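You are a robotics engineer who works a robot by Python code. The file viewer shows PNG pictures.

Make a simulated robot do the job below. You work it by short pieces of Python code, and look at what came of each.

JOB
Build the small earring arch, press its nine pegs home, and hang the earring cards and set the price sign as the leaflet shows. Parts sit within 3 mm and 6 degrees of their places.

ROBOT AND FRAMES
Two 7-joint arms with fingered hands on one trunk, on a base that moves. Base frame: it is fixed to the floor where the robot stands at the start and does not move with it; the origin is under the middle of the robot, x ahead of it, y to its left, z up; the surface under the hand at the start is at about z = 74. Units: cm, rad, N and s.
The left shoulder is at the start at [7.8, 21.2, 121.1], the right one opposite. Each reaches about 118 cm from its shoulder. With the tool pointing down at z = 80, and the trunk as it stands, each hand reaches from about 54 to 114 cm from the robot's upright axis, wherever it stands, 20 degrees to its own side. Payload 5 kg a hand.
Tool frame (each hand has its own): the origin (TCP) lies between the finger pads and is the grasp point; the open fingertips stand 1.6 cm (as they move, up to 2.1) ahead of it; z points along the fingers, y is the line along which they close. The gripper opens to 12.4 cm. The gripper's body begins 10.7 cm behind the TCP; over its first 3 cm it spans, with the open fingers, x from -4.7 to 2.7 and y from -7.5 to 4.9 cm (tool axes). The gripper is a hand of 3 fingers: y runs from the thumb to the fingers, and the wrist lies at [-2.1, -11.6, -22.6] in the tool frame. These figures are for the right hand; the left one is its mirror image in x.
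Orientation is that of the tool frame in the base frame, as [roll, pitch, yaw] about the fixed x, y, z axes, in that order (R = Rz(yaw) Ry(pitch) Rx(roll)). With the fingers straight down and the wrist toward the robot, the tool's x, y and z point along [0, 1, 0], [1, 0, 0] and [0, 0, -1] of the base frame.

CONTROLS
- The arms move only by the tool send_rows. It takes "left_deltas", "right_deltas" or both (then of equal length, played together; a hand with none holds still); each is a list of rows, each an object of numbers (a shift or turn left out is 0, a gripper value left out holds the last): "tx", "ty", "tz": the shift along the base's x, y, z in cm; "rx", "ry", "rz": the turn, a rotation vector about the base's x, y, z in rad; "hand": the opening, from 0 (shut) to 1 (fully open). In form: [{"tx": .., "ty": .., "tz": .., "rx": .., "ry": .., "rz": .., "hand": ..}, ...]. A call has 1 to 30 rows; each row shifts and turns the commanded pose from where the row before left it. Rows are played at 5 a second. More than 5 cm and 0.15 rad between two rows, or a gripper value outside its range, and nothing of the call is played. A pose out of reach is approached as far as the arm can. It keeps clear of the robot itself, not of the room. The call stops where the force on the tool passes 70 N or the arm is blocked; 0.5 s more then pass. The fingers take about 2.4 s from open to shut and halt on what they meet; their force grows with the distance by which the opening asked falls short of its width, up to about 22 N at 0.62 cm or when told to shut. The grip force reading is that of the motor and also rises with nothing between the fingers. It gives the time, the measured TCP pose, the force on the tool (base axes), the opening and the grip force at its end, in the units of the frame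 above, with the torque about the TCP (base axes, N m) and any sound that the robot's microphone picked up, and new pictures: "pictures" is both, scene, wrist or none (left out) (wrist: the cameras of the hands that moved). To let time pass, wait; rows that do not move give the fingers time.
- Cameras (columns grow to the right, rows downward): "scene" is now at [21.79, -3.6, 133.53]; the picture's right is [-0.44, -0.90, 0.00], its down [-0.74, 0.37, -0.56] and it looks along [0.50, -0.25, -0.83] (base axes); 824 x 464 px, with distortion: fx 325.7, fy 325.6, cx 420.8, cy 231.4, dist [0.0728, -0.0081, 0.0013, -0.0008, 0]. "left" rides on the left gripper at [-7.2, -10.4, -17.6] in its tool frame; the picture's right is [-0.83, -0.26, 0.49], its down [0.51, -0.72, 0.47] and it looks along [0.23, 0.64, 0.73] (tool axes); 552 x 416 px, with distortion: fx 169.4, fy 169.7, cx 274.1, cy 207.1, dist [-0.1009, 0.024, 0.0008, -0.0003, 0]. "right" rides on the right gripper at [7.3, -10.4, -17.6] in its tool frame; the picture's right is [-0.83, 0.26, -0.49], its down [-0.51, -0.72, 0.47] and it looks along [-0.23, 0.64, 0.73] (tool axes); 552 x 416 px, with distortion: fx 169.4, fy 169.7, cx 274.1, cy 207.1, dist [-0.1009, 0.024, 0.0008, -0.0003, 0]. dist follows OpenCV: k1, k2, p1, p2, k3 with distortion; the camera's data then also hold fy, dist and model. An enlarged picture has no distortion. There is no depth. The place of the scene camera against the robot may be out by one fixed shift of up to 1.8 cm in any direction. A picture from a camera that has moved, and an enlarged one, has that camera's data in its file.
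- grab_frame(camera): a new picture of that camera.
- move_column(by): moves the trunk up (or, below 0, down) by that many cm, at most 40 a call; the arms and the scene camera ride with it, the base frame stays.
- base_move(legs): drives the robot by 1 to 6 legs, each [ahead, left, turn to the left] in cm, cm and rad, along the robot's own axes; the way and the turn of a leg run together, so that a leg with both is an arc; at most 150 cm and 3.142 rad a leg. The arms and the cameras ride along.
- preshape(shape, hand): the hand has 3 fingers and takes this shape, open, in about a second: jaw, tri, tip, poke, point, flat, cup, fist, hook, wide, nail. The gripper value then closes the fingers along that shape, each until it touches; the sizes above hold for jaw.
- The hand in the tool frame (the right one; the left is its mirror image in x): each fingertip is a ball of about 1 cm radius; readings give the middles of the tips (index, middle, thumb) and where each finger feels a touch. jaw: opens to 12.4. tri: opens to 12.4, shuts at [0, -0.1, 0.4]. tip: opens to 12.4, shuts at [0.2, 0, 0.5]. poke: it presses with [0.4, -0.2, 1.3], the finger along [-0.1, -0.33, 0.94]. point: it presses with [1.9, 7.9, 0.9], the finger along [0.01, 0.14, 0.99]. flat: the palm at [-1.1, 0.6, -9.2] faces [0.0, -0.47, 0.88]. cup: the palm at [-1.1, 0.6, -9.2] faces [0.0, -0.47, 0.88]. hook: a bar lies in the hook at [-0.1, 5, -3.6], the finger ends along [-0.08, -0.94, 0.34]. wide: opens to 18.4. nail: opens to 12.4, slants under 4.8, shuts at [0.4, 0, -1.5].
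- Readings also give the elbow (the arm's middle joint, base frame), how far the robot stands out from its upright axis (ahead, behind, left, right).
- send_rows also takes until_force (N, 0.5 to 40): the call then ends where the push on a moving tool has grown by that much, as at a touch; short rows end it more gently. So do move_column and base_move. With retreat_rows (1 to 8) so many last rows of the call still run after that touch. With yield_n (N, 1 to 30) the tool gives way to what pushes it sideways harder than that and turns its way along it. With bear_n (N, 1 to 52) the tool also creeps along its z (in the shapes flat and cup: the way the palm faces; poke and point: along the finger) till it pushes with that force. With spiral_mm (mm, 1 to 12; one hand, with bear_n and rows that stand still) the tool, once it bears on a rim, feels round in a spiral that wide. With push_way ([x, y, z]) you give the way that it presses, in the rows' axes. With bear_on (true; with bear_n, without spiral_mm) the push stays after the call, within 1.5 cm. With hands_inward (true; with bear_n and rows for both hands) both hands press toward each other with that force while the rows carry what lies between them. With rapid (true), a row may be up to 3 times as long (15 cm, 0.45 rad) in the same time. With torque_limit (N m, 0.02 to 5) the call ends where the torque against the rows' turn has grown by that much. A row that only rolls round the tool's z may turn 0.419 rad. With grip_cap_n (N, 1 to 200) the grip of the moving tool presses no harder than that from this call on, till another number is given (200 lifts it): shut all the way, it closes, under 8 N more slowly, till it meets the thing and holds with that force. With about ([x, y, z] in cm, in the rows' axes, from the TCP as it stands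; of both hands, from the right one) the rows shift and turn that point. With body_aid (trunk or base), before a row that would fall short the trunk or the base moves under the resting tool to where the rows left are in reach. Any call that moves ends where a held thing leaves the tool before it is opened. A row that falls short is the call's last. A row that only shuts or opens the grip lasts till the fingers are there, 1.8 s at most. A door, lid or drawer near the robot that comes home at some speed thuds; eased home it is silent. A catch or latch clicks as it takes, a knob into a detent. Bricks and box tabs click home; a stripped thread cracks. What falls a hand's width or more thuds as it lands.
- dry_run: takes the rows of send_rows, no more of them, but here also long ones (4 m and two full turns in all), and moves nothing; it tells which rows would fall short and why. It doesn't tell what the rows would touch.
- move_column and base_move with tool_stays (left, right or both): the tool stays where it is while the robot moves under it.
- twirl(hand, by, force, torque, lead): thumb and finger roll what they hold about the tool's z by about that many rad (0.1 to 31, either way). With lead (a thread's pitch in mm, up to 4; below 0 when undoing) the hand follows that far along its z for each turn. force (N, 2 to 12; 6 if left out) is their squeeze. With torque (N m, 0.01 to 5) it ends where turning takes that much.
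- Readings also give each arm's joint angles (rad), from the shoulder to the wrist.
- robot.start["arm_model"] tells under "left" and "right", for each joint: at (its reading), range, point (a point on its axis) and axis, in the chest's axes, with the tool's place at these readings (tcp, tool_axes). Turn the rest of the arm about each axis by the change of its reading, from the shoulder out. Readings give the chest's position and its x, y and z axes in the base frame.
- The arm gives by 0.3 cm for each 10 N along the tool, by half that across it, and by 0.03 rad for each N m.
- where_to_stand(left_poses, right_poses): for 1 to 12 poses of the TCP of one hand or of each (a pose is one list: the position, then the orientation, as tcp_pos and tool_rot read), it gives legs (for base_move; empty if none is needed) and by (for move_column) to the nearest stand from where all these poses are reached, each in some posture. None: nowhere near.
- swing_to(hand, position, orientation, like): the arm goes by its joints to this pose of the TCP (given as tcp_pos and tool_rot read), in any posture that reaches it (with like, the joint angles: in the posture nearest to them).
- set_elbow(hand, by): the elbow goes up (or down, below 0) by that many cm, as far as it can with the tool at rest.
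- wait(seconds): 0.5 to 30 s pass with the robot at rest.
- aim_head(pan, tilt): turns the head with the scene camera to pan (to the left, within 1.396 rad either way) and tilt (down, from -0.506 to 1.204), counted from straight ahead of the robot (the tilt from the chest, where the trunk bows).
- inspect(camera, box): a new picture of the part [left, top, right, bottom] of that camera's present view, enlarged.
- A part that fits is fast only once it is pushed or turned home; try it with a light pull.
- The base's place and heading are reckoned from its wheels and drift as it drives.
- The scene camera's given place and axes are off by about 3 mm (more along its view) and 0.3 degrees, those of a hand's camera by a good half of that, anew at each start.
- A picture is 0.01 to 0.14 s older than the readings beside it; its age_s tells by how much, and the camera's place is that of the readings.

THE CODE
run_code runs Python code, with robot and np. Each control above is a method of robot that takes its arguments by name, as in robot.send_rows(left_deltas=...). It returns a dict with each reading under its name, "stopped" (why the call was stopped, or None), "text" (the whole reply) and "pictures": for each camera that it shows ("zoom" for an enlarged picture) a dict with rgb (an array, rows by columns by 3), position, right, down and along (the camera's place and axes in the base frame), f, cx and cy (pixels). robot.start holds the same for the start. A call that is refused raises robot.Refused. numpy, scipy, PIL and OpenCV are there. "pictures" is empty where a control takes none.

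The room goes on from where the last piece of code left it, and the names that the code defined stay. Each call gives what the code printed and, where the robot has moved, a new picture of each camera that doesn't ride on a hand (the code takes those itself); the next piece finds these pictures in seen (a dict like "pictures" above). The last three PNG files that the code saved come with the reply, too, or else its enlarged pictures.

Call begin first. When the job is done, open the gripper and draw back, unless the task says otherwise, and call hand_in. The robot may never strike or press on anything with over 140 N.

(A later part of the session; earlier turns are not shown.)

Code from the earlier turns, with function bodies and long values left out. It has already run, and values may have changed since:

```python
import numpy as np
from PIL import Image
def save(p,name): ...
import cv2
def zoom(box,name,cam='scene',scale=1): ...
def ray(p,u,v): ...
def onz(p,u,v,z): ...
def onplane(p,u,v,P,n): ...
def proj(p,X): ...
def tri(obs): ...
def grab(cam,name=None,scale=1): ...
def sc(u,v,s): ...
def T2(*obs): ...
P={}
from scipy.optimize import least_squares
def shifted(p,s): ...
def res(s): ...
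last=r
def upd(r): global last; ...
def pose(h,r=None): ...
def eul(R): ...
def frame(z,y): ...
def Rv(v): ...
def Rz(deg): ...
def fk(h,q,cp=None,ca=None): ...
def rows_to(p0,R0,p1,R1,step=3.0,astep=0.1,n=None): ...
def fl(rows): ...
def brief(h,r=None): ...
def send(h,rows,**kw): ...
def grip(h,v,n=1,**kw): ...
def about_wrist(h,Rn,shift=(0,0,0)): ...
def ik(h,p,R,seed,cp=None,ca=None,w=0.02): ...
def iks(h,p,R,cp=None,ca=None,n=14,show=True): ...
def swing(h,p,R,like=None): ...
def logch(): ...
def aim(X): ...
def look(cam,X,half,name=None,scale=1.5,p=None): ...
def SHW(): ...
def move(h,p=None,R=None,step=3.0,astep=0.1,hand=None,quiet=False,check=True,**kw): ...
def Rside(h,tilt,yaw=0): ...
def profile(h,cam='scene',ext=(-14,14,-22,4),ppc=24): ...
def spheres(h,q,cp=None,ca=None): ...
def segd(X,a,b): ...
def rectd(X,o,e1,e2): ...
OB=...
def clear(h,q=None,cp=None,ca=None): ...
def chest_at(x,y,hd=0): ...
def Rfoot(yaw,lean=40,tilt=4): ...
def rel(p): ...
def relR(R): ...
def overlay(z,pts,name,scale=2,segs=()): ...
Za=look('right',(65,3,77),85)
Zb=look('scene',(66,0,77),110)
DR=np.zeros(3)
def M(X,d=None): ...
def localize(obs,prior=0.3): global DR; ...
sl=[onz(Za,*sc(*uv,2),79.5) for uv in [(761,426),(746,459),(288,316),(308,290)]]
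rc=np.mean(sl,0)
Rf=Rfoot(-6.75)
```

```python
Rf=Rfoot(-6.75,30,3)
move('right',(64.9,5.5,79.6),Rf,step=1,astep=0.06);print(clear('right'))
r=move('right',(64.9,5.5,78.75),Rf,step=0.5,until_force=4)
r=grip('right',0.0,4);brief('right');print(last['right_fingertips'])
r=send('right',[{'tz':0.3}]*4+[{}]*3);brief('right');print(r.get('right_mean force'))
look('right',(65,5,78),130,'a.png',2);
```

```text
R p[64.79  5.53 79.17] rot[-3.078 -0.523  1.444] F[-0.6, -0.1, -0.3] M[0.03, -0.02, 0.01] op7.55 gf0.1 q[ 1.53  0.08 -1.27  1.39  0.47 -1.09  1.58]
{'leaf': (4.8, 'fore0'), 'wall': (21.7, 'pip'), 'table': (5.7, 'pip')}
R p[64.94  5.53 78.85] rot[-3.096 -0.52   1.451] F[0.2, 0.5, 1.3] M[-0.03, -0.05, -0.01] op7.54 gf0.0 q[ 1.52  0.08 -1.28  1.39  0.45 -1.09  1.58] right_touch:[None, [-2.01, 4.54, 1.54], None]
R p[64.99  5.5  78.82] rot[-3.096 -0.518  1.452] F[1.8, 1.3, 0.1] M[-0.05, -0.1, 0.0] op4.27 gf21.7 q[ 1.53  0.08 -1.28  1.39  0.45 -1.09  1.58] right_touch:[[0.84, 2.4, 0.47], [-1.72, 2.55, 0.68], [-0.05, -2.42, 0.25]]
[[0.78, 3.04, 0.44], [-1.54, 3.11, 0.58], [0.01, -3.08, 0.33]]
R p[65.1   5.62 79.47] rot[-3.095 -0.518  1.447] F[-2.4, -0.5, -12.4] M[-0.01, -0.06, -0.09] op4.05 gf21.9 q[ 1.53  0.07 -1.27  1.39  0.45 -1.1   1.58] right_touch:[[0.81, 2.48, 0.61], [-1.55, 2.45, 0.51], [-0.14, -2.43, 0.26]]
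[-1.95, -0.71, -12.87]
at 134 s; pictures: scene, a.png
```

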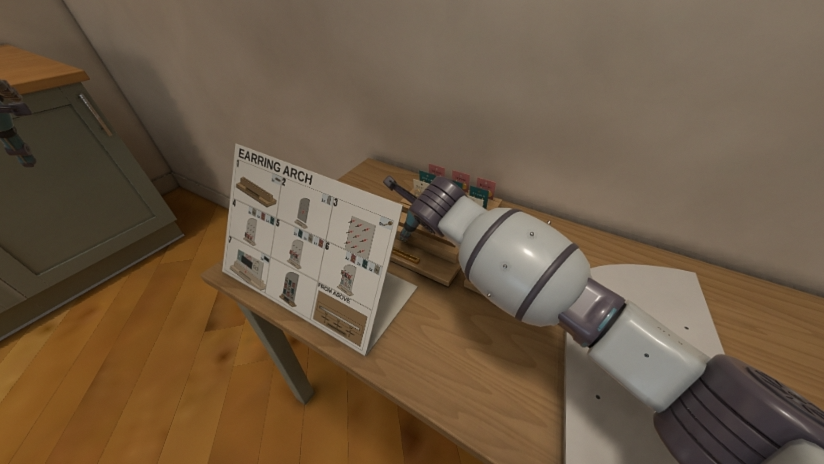

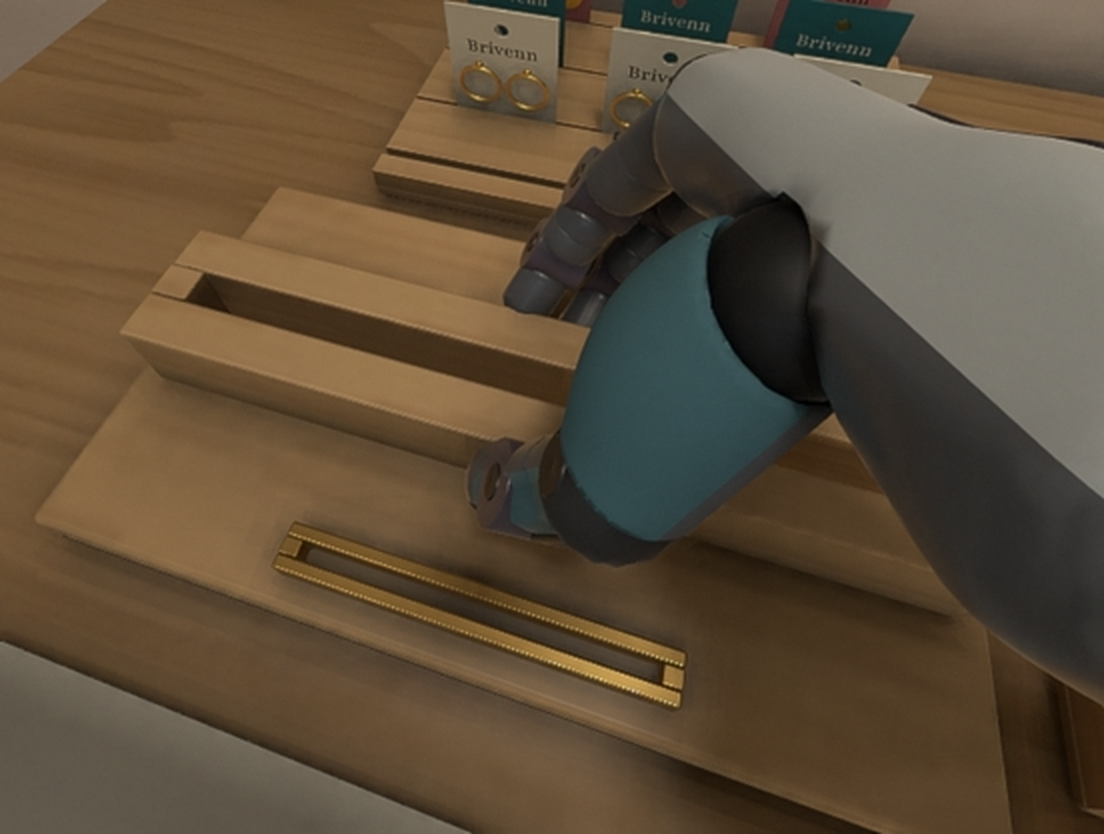

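```python
for i in range(2):
    r=send('right',[{'tz':0.2}]*2+[{}]*4);brief('right');print(r.get('right_mean force'),last['right_fingertips'])
    if r['right_mean force'][2]<-22: break
look('scene',(62,0,77),70,'a.png',1.2);
```

```text
R p[65.24  5.64 80.82] rot[-3.098 -0.524  1.455] F[3.8, 0.1, 2.7] M[0.04, 0.0, 0.02] op3.47 gf22.5 q[ 1.55  0.08 -1.28  1.4   0.47 -1.1   1.58] right_touch:[[0.35, 2.29, 1.38], [-1.54, 2.34, 0.61], [-0.53, -2.5, 1.39]]
[2.35, 0.38, 0.14] [[0.84, 2.24, 0.37], [-1.63, 2.98, 0.53], [0.2, -2.29, 0.29]]
R p[65.23  5.64 80.84] rot[-3.095 -0.523  1.449] F[4.4, 2.9, -3.2] M[0.06, -0.02, 0.03] op3.43 gf22.3 q[ 1.55  0.08 -1.27  1.4   0.47 -1.11  1.58] right_touch:[[0.36, 2.33, 1.47], [-1.63, 2.2, 0.62], [-0.62, -2.49, 1.34]]
[4.03, 2.89, -3.47] [[0.84, 2.24, 0.37], [-1.63, 2.98, 0.53], [0.2, -2.29, 0.29]]
at 137 s; pictures: scene, a.png
```

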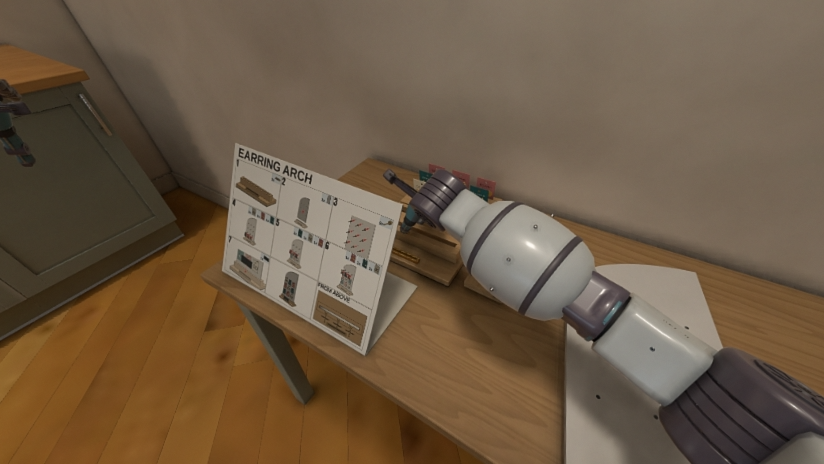

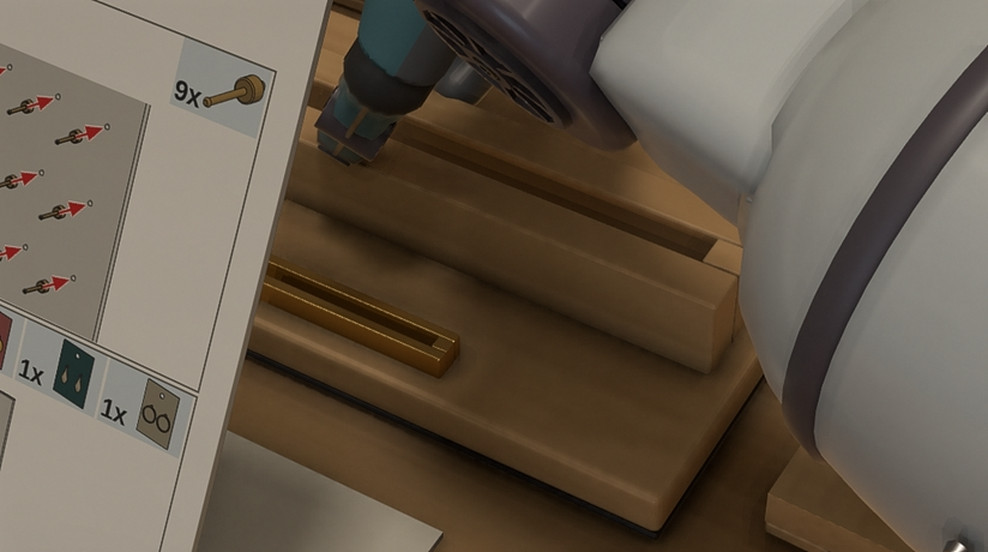

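```python
grip('right',0.62,3);brief('right')
move('right',(64.9,5.5,83),Rf,quiet=True)
e=np.array([0.1175,0.993,0])
pg=np.array([64.9,5.65,0])-11.2*e
move('right',pg+[0,0,83],Rf,quiet=True)
move('right',pg+[0,0,78.85],Rf,step=0.7,until_force=4)
r=grip('right',0.0,4);brief('right');print(last['right_fingertips'])
B0=look('scene',(58,-6,76),50)
for i in range(9):
    r=send('right',[{'tz':0.15}]+[{}]*3);print(r['right_tcp_pos'],r.get('right_mean force'),r['right_moment'],r['right_opening'],r.get('right_touch'))
B1=look('scene',(58,-6,76),50)
Image.fromarray(np.vstack([B0['rgb'],B1['rgb']])).save('a.png')
```

```text
R p[65.15  5.69 80.85] rot[-3.095 -0.523  1.449] F[0.5, 0.2, 1.0] M[-0.01, 0.01, 0.0] op7.59 gf0.1 q[ 1.55  0.08 -1.27  1.41  0.47 -1.11  1.58]
R p[63.54 -5.32 78.91] rot[-3.094 -0.528  1.456] F[1.2, -2.3, 2.4] M[-0.08, -0.18, -0.05] op7.57 gf0.1 q[ 1.49  0.3  -1.25  1.61  0.5  -1.09  1.56] right_touch:[None, [-2.17, 4.62, 1.66], None]
R p[63.53 -5.51 78.81] rot[-3.095 -0.526  1.457] F[2.6, -0.7, 2.4] M[-0.05, -0.16, -0.08] op4.36 gf21.7 q[ 1.49  0.3  -1.25  1.61  0.49 -1.09  1.56] right_touch:[[0.91, 2.48, 0.57], [-1.68, 2.62, 0.73], [-0.04, -2.35, 0.37]]
[[0.89, 3.19, 0.51], [-1.49, 3.19, 0.5], [0.0, -3.07, 0.28]]
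[63.53, -5.5, 78.81] [2.26, -1.4, 1.14] [-0.03, -0.15, -0.07] 4.29 [[0.95, 2.51, 0.48], [-1.69, 2.59, 0.62], [0.01, -2.3, 0.27]]
[63.52, -5.49, 78.84] [2.97, -1.27, -2.19] [0.0, -0.1, -0.1] 4.27 [[0.91, 2.45, 0.51], [-1.65, 2.49, 0.63], [-0.08, -2.24, 0.3]]
[63.5, -5.49, 78.85] [4.05, -0.55, -3.97] [-0.03, -0.13, -0.06] 4.27 [[0.98, 2.47, 0.48], [-1.56, 2.45, 0.66], [-0.03, -2.33, 0.25]]
[63.51, -5.48, 78.86] [2.83, -1.55, -5.82] [-0.04, -0.12, -0.1] 4.26 [[0.87, 2.52, 0.45], [-1.62, 2.55, 0.54], [-0.06, -2.29, 0.31]]
[63.49, -5.47, 78.83] [3.27, -1.15, -8.8] [0.01, -0.11, -0.09] 4.22 [[0.85, 2.54, 0.48], [-1.62, 2.57, 0.51], [-0.05, -2.29, 0.4]]
[63.47, -5.23, 79.19] [0.59, -1.96, -11.26] [-0.01, -0.06, -0.01] 4.26 [[0.69, 2.46, 0.52], [-1.58, 2.56, 0.45], [-0.13, -2.3, 0.33]]
[63.58, -5.25, 79.31] [0.5, -1.06, -11.67] [-0.03, -0.08, -0.01] 4.27 [[0.71, 2.56, 0.48], [-1.49, 2.44, 0.55], [0.03, -2.3, 0.3]]
[63.54, -5.3, 79.5] [0.31, 0.65, -11.58] [-0.04, -0.06, 0.02] 4.25 [[0.81, 2.59, 0.52], [-1.43, 2.38, 0.51], [0.01, -2.37, 0.34]]
[63.62, -5.3, 79.61] [-0.11, 1.58, -11.84] [-0.02, -0.1, 0.0] 4.22 [[0.89, 2.45, 0.49], [-1.48, 2.4, 0.45], [-0.03, -2.35, 0.31]]
at 154 s; pictures: scene, a.png
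```

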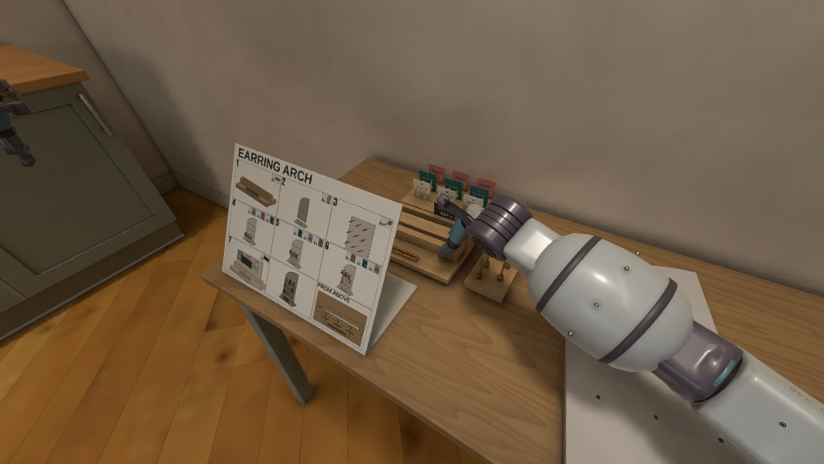

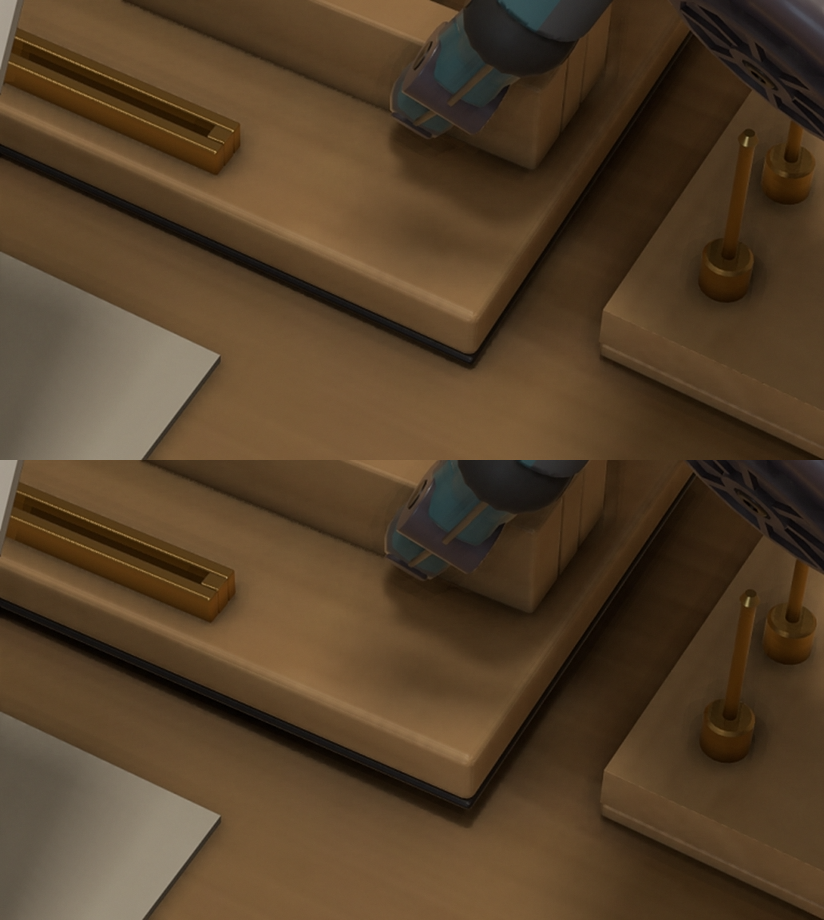

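```python
r=send('right',[{'tz':-0.15}]*8+[{}]*2);brief('right')
grip('right',0.62,3)
p,R=pose('right');move('right',p+[0,0,8],R,quiet=True)
move('right',(60,-18,100),R)
Zl=look('scene',(45,20,90),150);
print(Zl['position'])
A=np.array([33.9,1.5,74.]);e1=OB['leaf'][1];e2=OB['leaf'][2]
overlay(Zl,[M(A),M(A+e1),M(A+e2),M(A+e1+e2),M(P['leaffoot'])],'a.png',1.5)
Zr=grab('right','b.png',2)
```

```text
R p[63.64 -5.46 78.97] rot[-3.096 -0.526  1.459] F[2.1, 0.1, 1.2] M[0.01, -0.11, 0.07] op4.2 gf21.9 q[ 1.48  0.3  -1.25  1.61  0.49 -1.09  1.55] right_touch:[[0.83, 2.47, 0.53], [-1.49, 2.39, 0.5], [0.0, -2.36, 0.35]]
R p[ 60.15 -18.22  99.98] rot[-3.095 -0.527  1.455] F[-0.7, 0.0, -0.3] M[-0.01, 0.0, 0.01] op7.78 gf0.1 q[ 1.66  0.56 -1.07  1.95  0.81 -1.34  1.5 ]
[ 10.024 -21.621 133.972]
at 162 s; pictures: scene, a.png, b.png
```

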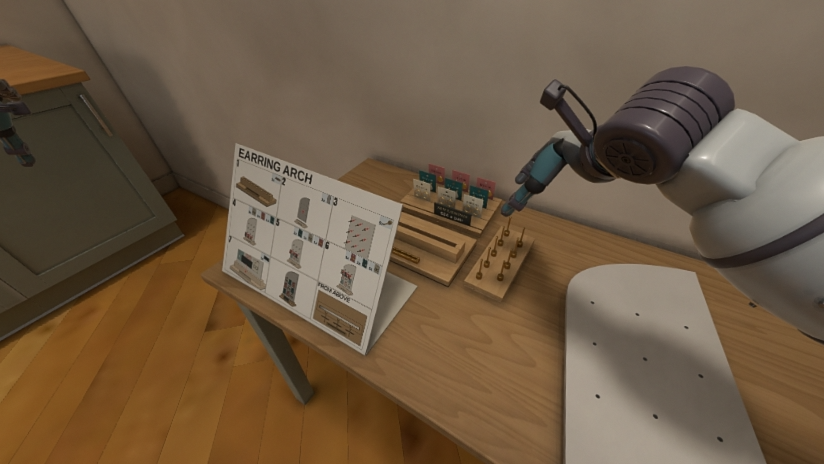

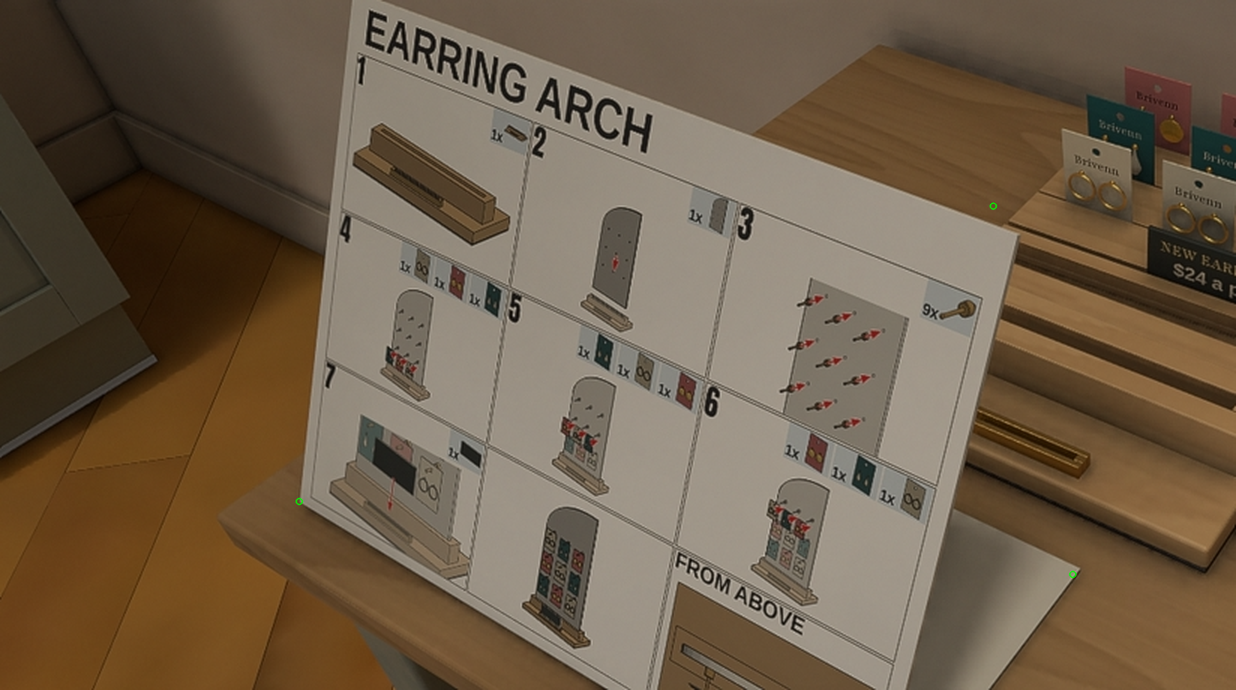

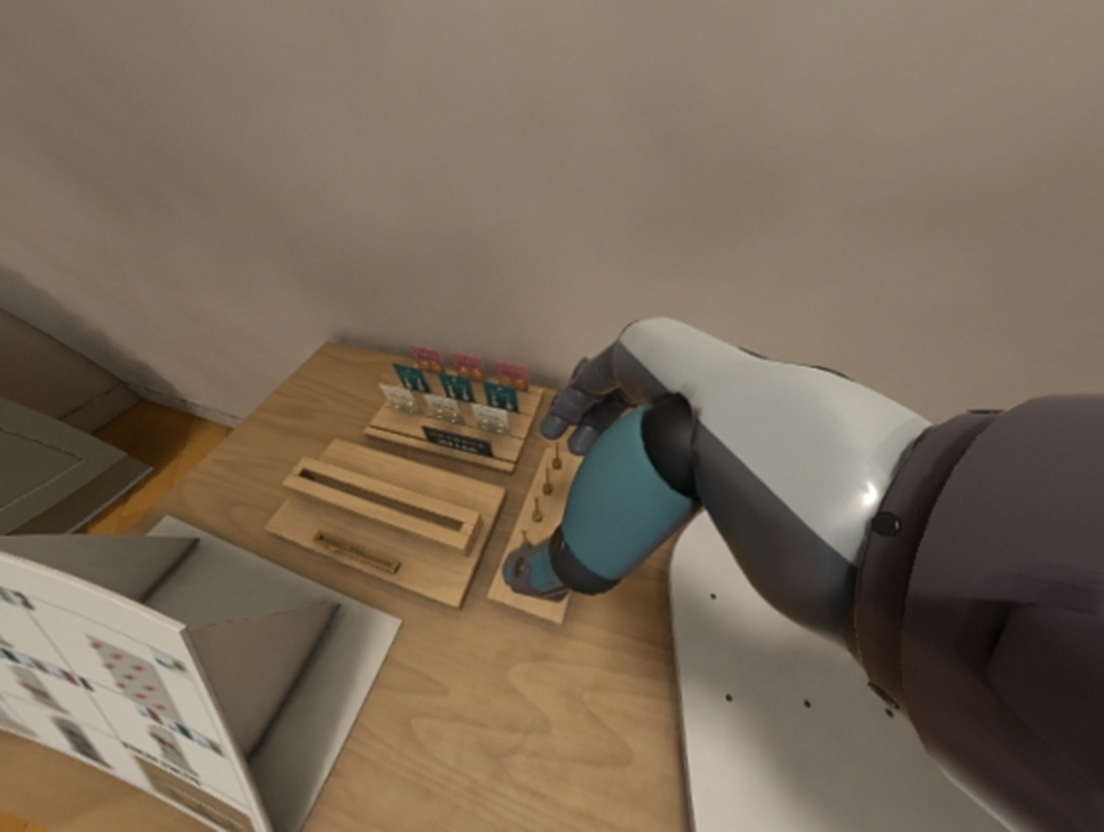

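```python
TR,e=T2((Zl,1.5,1016,233),(Zr,2,181,626));print(TR,e)
S5=shifted(grab('scene'),SHW())
BR=onz(S5,365,354,74.1);BL=onz(Zl,*sc(302,501,1.5),74.1);print(BR,BL,np.linalg.norm(BR-BL),np.linalg.norm(TR-BR))
e1=BL-BR;e2=TR-BR;nl=np.cross(e1,e2);nl/=np.linalg.norm(nl);print(nl,np.degrees(np.arcsin(nl[2])))
TL=onplane(S5,236,145,BR,nl);print(TL)
LEAF0=dict(BR=BR,BL=BL,TR=TR,TL=TL,DR=DR.copy())
OB['leaf']=(BR,e1,e2)
u1=e1/np.linalg.norm(e1);u2=e2-u1*(e2@u1);u2/=np.linalg.norm(u2)
def rectify(z,o,ex,ey,w,h,ppc):
    X,Y=np.meshgrid(np.arange(0,w,1/ppc),np.arange(0,h,1/ppc));Pn=o+X.reshape(-1,1)*ex+Y.reshape(-1,1)*ey
    uv=proj(z,Pn).astype(np.float32).reshape(*X.shape,2);return cv2.remap(z['rgb'],uv[...,0],uv[...,1],cv2.INTER_CUBIC)
z=look('scene',BR+7*u1+4.5*u2,60)
im=rectify(z,BR+15*u1+10*u2,-u1,-u2,15,10,85);Image.fromarray(np.clip(im*1.8,0,255).astype(np.uint8)).save('a.png')
z=look('scene',BR+21*u1+5*u2,60)
im=rectify(z,BR+26*u1+10.5*u2,-u1,-u2,10,10.5,80);Image.fromarray(np.clip(im*1.8,0,255).astype(np.uint8)).save('b.png')
```

```text
[ 48.622  -1.419 100.74 ] [0.054, 0.054]
[34.3    0.598 74.1  ] [39.401 42.226 74.1  ] 41.9398818495609 30.313244622765666
[ 0.872 -0.107 -0.477] -28.494734175519454
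[ 53.437  39.51  100.374]
at 162 s; pictures: a.png, b.png
```

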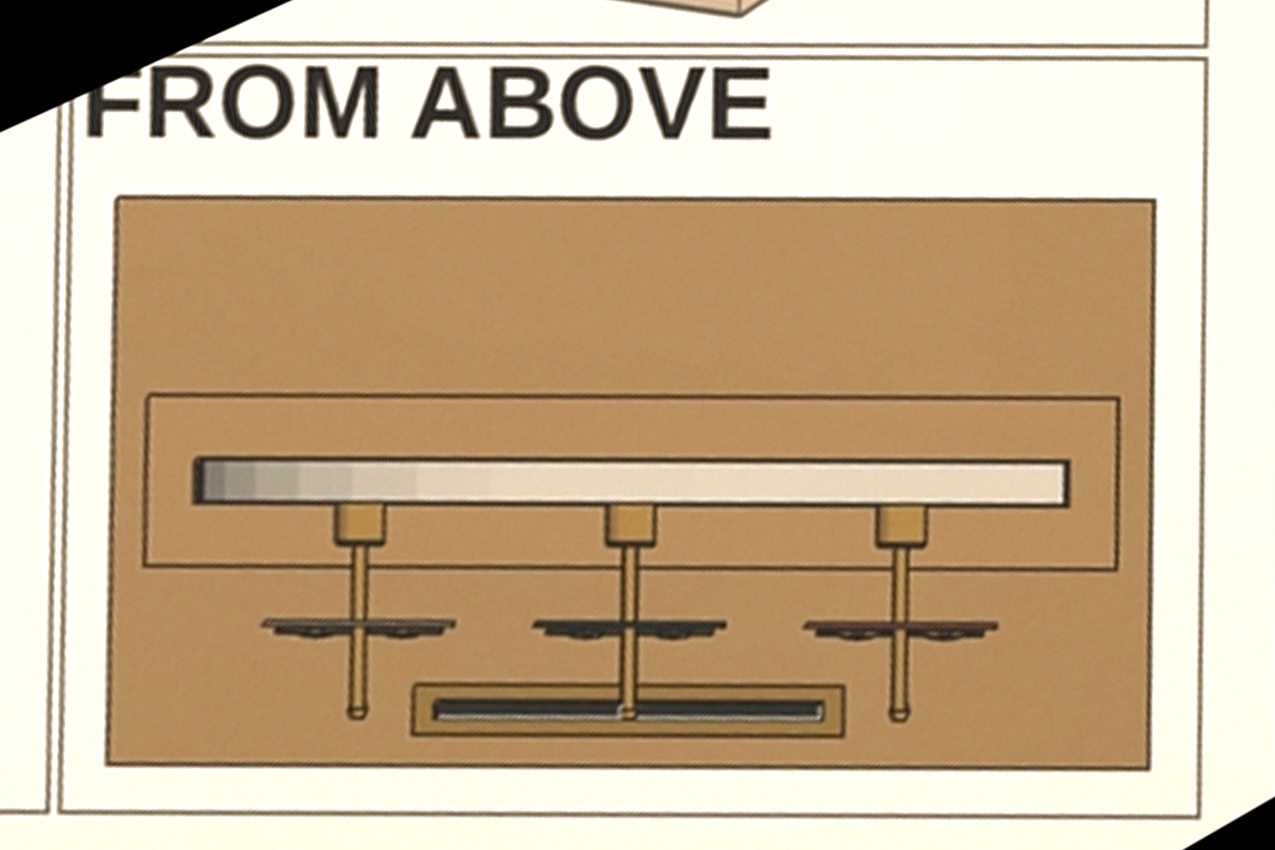

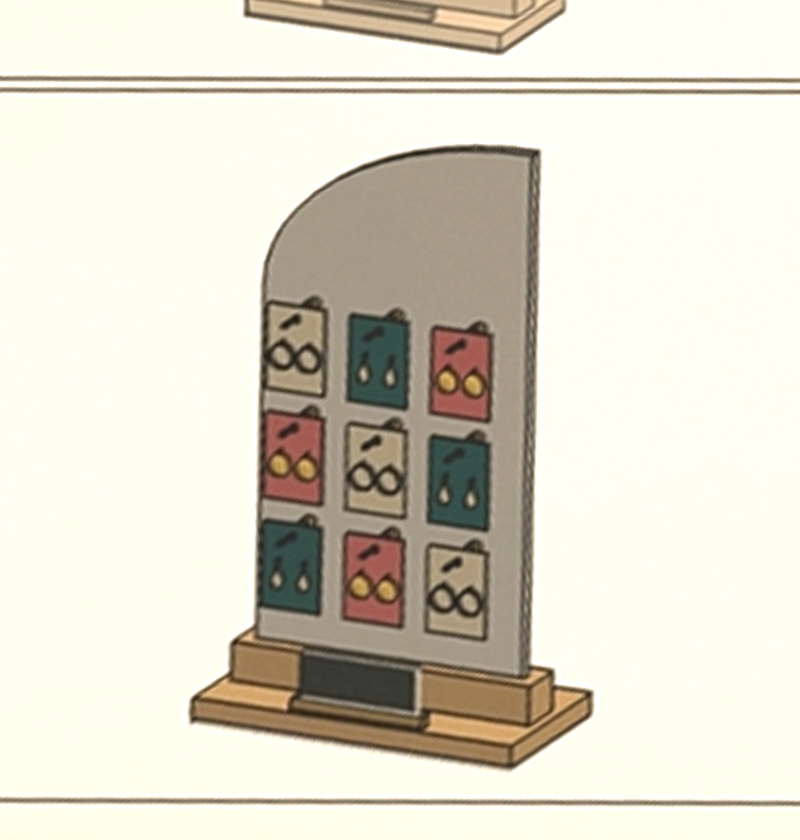

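```python
Gl=(TR+TL)/2-2.6*u2+0.2*nl
def Rleaf(lean): return Rv(nl*np.radians(lean))@frame(-u2,nl)
print(Gl,Rleaf(25))
for lean in [0,25]:
  for p_ in [Gl,Gl+[0,0,12],Gl+[18,-101,0]]:
    o=iks('right',p_,Rleaf(lean),show=False,n=10)
    for m,q,e,wv in o[:2]: print(lean,round(m,2),q.round(2),e.round(0),wv.round(0),clear('right',q))
    print()
```

```text
[49.973 19.175 98.176] [[ 0.31   0.872 -0.378]
 [ 0.875 -0.107  0.472]
 [ 0.371 -0.477 -0.797]]
0 0.01 [ 2.12 -0.39 -1.51  0.93 -1.73  1.6  -1.71] [ 36. -25. 121.] [ 50.  17. 124.] {'leaf': (3.4, 'pip'), 'wall': (35.5, 'knuck'), 'table': (22.7, 'pip')}
0 0.01 [ 2.07 -0.4  -1.44  0.93  1.32 -1.65  1.42] [ 36. -25. 120.] [ 50.  17. 124.] {'leaf': (3.4, 'pip'), 'wall': (35.5, 'knuck'), 'table': (22.7, 'pip')}


0 0.31 [ 1.95  0.02  1.19  0.99 -1.12 -1.7  -0.81] [ 40. -51. 115.] [ 68. -84. 124.] {'leaf': (45.5, 'upper'), 'wall': (6.0, 'knuck'), 'table': (22.7, 'pip')}
0 0.26 [ 1.76  0.83 -0.75  0.99  1.03 -1.75  0.09] [ 26. -80. 111.] [ 68. -84. 124.] {'leaf': (66.9, 'upper'), 'wall': (6.0, 'knuck'), 'table': (22.7, 'pip')}

25 0.25 [ 2.06 -0.15 -1.51  1.32 -1.82  1.29 -1.29] [ 40. -36. 119.] [ 48.   8. 121.] {'leaf': (3.2, 'thumb'), 'wall': (36.1, 'knuck'), 'table': (22.3, 'pip')}
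25 0.25 [ 2.17 -0.15 -1.65  1.32  1.46 -1.16  1.87] [ 39. -36. 123.] [ 48.   8. 121.] {'leaf': (3.2, 'thumb'), 'wall': (36.1, 'knuck'), 'table': (22.3, 'pip')}

25 0.24 [ 2.32 -0.16 -1.57  1.28  1.61 -1.25  1.82] [ 38. -35. 131.] [ 48.   8. 133.] {'leaf': (8.9, 'pip'), 'wall': (36.1, 'knuck'), 'table': (34.3, 'pip')}
25 0.23 [ 2.19 -0.17 -1.4   1.28  1.42 -1.4   1.82] [ 39. -35. 125.] [ 48.   8. 133.] {'leaf': (8.9, 'pip'), 'wall': (36.1, 'knuck'), 'table': (34.3, 'pip')}

25 0.44 [ 1.84  0.94 -0.99  0.86  1.56 -1.56  0.24] [ 23. -83. 114.] [ 66. -93. 121.] {'leaf': (68.4, 'upper'), 'wall': (6.6, 'knuck'), 'table': (22.3, 'pip')}
25 0.3 [ 1.7   0.84 -0.58  0.86  1.26 -1.7   0.22] [ 25. -81. 110.] [ 66. -93. 121.] {'leaf': (67.3, 'upper'), 'wall': (6.6, 'knuck'), 'table': (22.3, 'pip')}
at 162 s; pictures: none, as the robot has not moved
```

```python
RL=Rleaf(25)
move('right',(58,-20,113),RL,hand=0.35,quiet=True)
move('right',Gl+9*u2+[0,0,2],RL);print(clear('right'))
move('right',Gl+5*u2,RL,quiet=True)
z=look('right',Gl+3*u2,110);overlay(z,[(TR+TL)/2,TR,TL],'a.png',2,segs=[(TR,TL)])
```

```text
R p[ 54.38  18.74 108.1 ] rot[-2.602 -0.384  1.224] F[-0.2, 0.3, 0.9] M[0.01, -0.01, -0.02] op4.21 gf0.0 q[ 2.2  -0.17 -1.46  1.18  1.47 -1.33  1.74]
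{'leaf': (10.2, 'pip'), 'wall': (31.7, 'knuck'), 'table': (32.3, 'pip')}
at 168 s; pictures: scene, a.png
```

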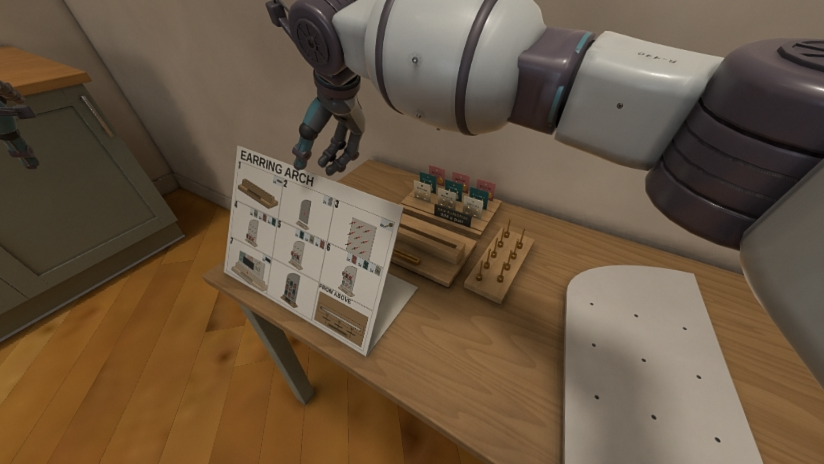

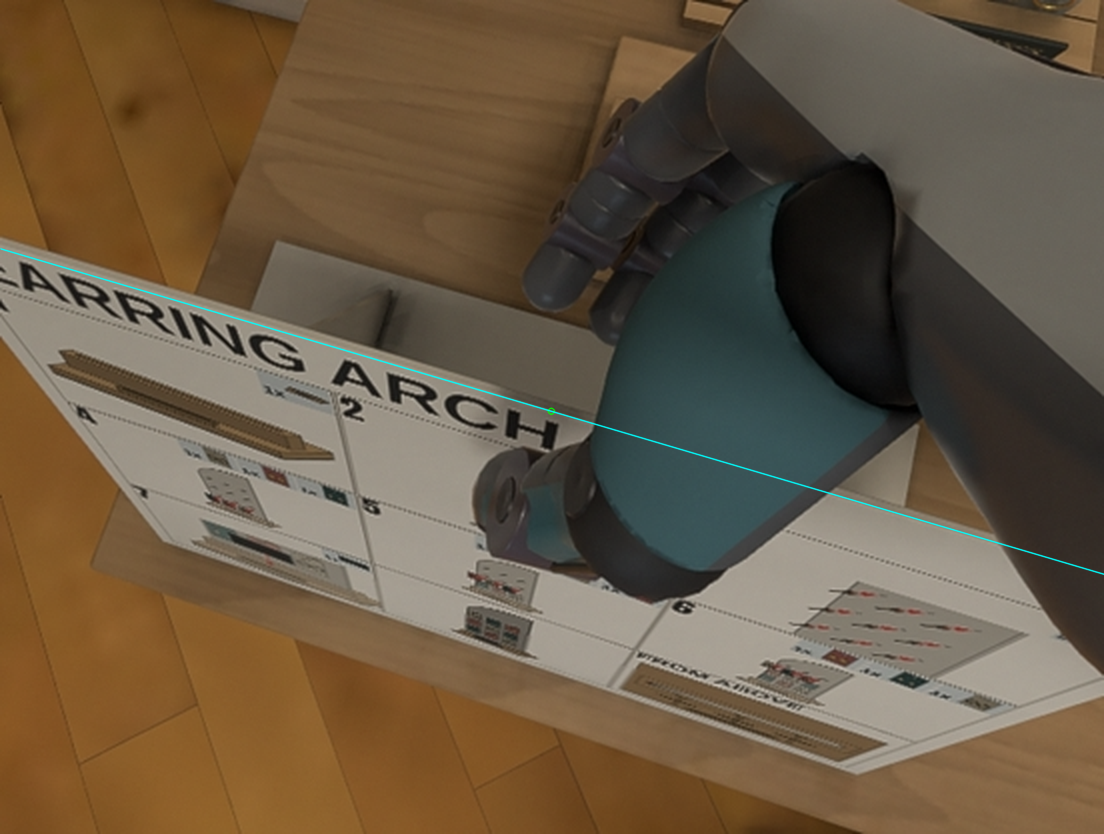

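```python
move('right',Gl-0.5*u2+0.2*nl,RL,step=1,until_force=3)
r=grip('right',0.0,4);brief('right');print(last['right_fingertips'])
LEAF0['grip']=pose('right')
for i in range(6):
    r=send('right',[{'tz':0.25}]+[{}]*3);print(r['right_tcp_pos'],r.get('right_mean force'),r['right_moment'],r['right_opening'])
    if r['right_mean force'][2]<-9: break
```

```text
R p[50.1  19.19 97.53] rot[-2.602 -0.383  1.232] F[0.1, -0.6, 0.7] M[0.02, -0.01, -0.03] op4.21 gf0.1 q[ 2.06 -0.15 -1.56  1.32  1.35 -1.23  1.86]
R p[50.   19.28 97.58] rot[-2.602 -0.384  1.231] F[0.3, 0.5, 1.5] M[0.0, 0.03, -0.04] op0.0 gf21.6 q[ 2.07 -0.15 -1.56  1.32  1.35 -1.23  1.86] right_touch:[[0.57, -0.02, 0.43], [-1.49, 0.0, 0.31], [-0.11, -0.28, 0.31]]
[[0.59, 0.58, 0.56], [-1.58, 0.68, 0.28], [-0.09, -1.08, 0.35]]
[50.09, 19.3, 97.89] [-0.08, 0.25, -2.44] [0.01, -0.02, -0.03] 0.0
[50.15, 19.32, 98.19] [0.21, 0.17, -2.48] [0.0, -0.05, 0.01] 0.0
[50.09, 19.34, 98.27] [-0.23, 0.06, -1.89] [0.01, -0.06, 0.03] 0.0
[50.03, 19.26, 98.77] [-0.11, 0.02, -2.6] [0.0, -0.09, 0.06] 0.0
[50.11, 19.38, 98.95] [0.15, 0.08, -2.59] [0.01, -0.09, 0.02] 0.0
[50.1, 19.37, 99.13] [-0.11, -0.2, -2.56] [-0.01, -0.12, 0.04] 0.0
at 179 s; pictures: scene
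```

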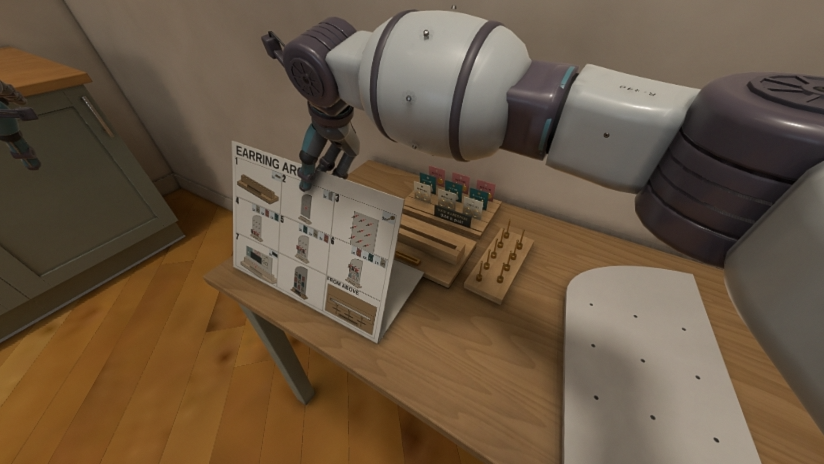

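```python
r=send('right',[{'tx':-0.7,'tz':0.6}]*7+[{'tz':1.2}]*9+[{}]*3);brief('right');print(r.get('right_mean force'))
grab('right','a.png',1.5);
```

```text
R p[ 45.06  19.36 114.07] rot[-2.6   -0.376  1.233] F[0.2, -0.6, -3.1] M[0.0, -0.1, 0.0] op0.0 gf22.1 q[ 2.34 -0.15 -1.48  1.38  1.58 -1.34  1.92] right_touch:[[0.49, -0.08, 0.5], [-1.48, 0.1, 0.34], [-0.1, -0.33, 0.22]]
[0.15, -0.1, -2.29]
at 183 s; pictures: scene, a.png
```

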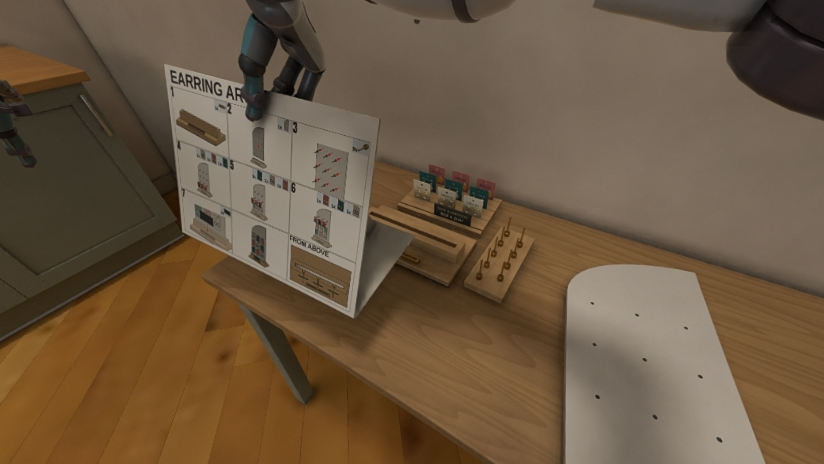

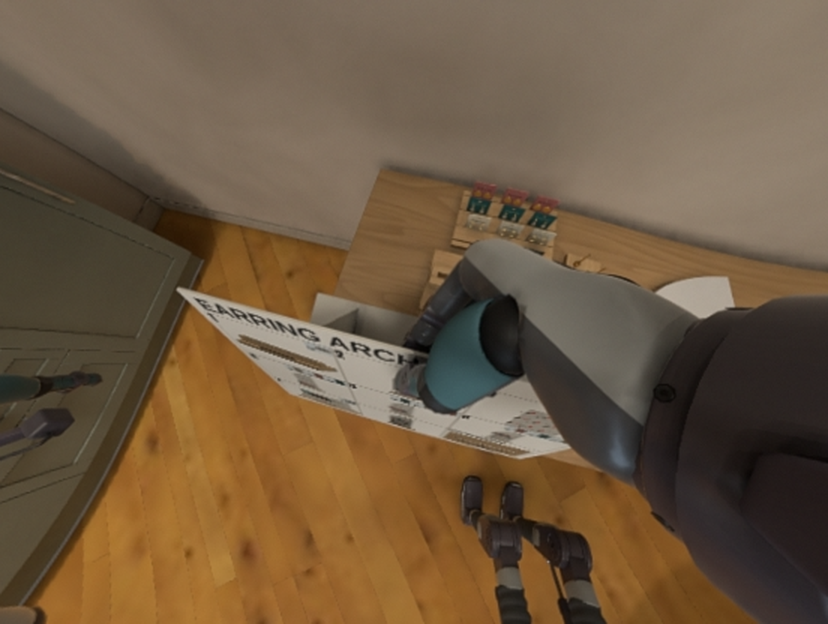

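```python
move('right',(47,-45,114),RL,step=2.4,quiet=True)
move('right',(62,-85.5,110),RL,step=2.0);print(clear('right'))
aim((60,-75,80));
```

```text
off by [ 0.19 -0.05  0.48]
R p[ 61.92 -85.53 109.84] rot[-2.605 -0.377  1.231] F[0.1, 0.8, -2.6] M[-0.01, -0.06, -0.02] op0.0 gf21.8 q[ 2.22  1.11 -1.44  0.98  1.82 -1.6   0.27] right_touch:[[0.81, -0.03, 0.62], [-1.57, 0.1, 0.4], [0.19, -0.45, 0.29]]
{'leaf': (70.8, 'upper'), 'wall': (12.2, 'knuck'), 'table': (33.9, 'pip')}
at 196 s; pictures: scene
```

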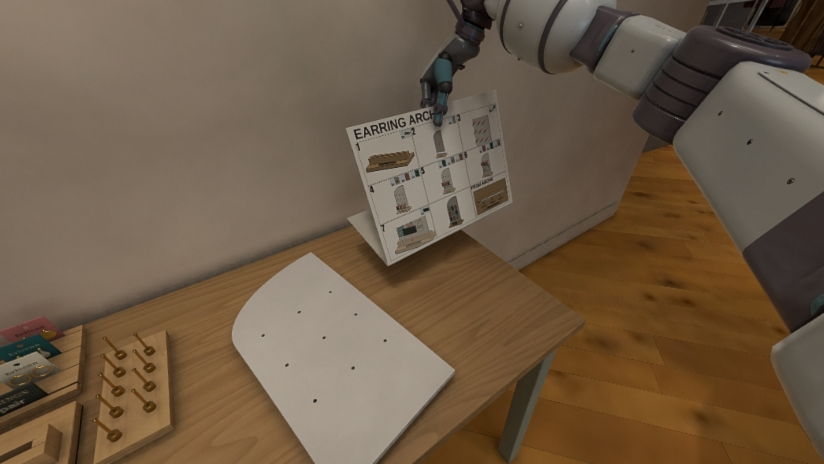

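```python
move('right',(62,-85.5,101),RL,step=1.5,quiet=True)
for i in range(10):
    r=send('right',[{'tz':-0.3}]+[{}]*3);print(r['right_tcp_pos'],r.get('right_mean force'))
    if r['right_mean force'][2]>-1.2: break
p,R=pose('right')
fw=np.array([0.993,-0.12,0])
tg=p+fw*4.0;tg[2]=97.75
r=move('right',tg,RL,step=0.4,until_force=4)
r=send('right',[{}]*4);print(r['right_mean force'])
look('scene',(58,-75,80),110,'a.png',1.2);
```

```text
[61.82, -85.34, 100.82] [0.04, -0.46, -2.56]
[61.9, -85.45, 100.48] [0.54, 0.12, -2.62]
[61.67, -85.41, 100.19] [0.23, 0.01, -3.12]
[61.87, -85.52, 99.94] [0.19, -0.04, -2.72]
[61.89, -85.43, 99.53] [0.29, 0.09, -3.03]
[61.88, -85.35, 99.37] [0.0, 0.33, -2.83]
[61.85, -85.46, 99.13] [1.54, 0.29, 1.32]
R p[ 65.78 -85.86  97.75] rot[-2.599 -0.381  1.226] F[-0.7, -1.6, 0.8] M[-0.02, 0.04, -0.02] op0.0 gf22.4 q[ 2.02  1.02 -1.4   0.83  1.83 -1.46  0.16] right_touch:[[0.96, -0.16, 0.38], [-1.63, 0.0, 0.27], [-0.04, -0.42, 0.47]]
[-0.42, 0.11, 1.61]
at 208 s; pictures: scene, a.png
```

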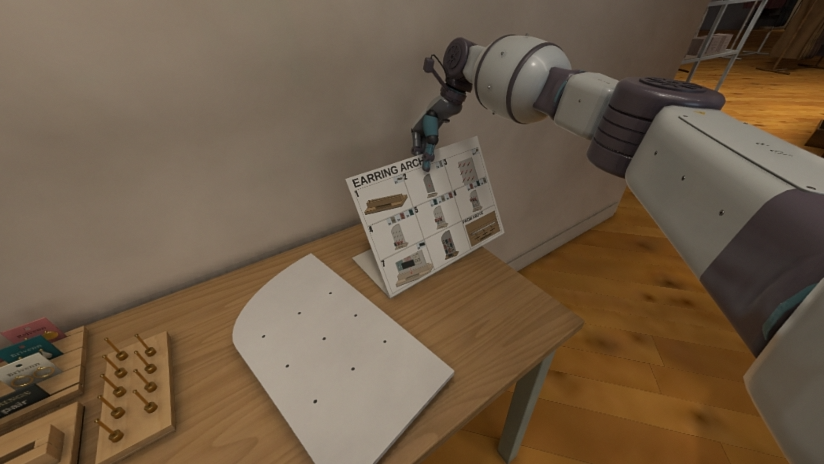

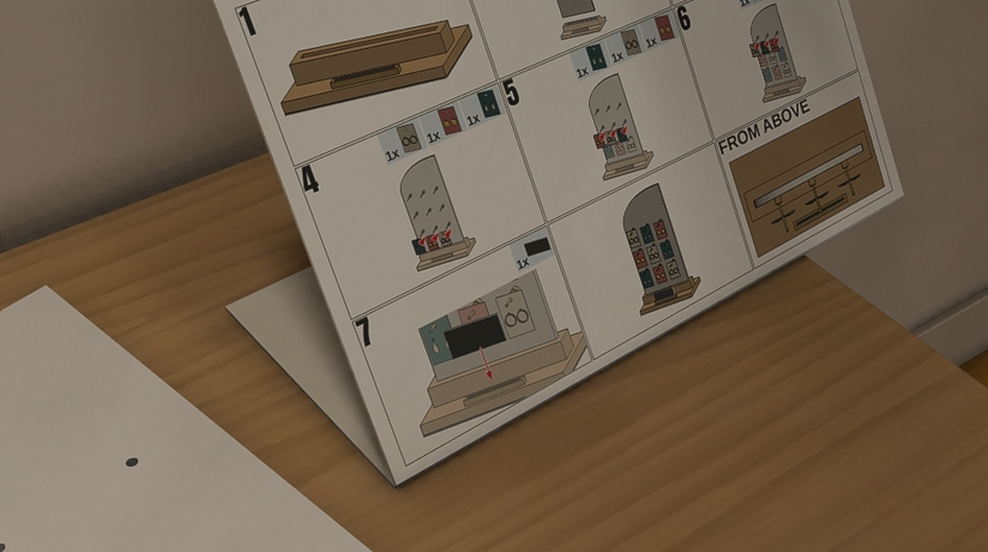

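```python
grip('right',0.15,2);grip('right',0.35,2)
p,R=pose('right');LEAF1=(p.copy(),DR.copy())
move('right',p+6*u2,RL,step=1,quiet=True)
move('right',(55,-70,112),RL,quiet=True)
OB['leaf']=(OB['leaf'][0]+p-LEAF0['grip'][0],e1,e2)
r=upd(robot.base_move(legs=[[0,25,0]]));print(r['robot x, y, heading'],r['stopped'])
brief('right');brief('left')
aim((64,0,77));
```

```text
[-14.91, 0.27, -0.008] None
R p[ 54.82 -45.56 112.35] rot[-2.605 -0.376  1.229] F[-0.1, -0.2, -0.2] M[0.03, 0.04, 0.01] op4.23 gf0.1 q[ 2.18  1.25 -1.36  1.54  1.82 -1.54  0.69]
L p[ 38.27 100.45 103.78] rot[ 2.552 -0.085  2.548] F[0.8, 0.4, 0.4] M[-0.01, 0.01, 0.03] op12.4 gf0.1 q[-0.14  1.16  0.97  1.6   0.37 -0.91  0.82]
at 220 s; pictures: scene
```

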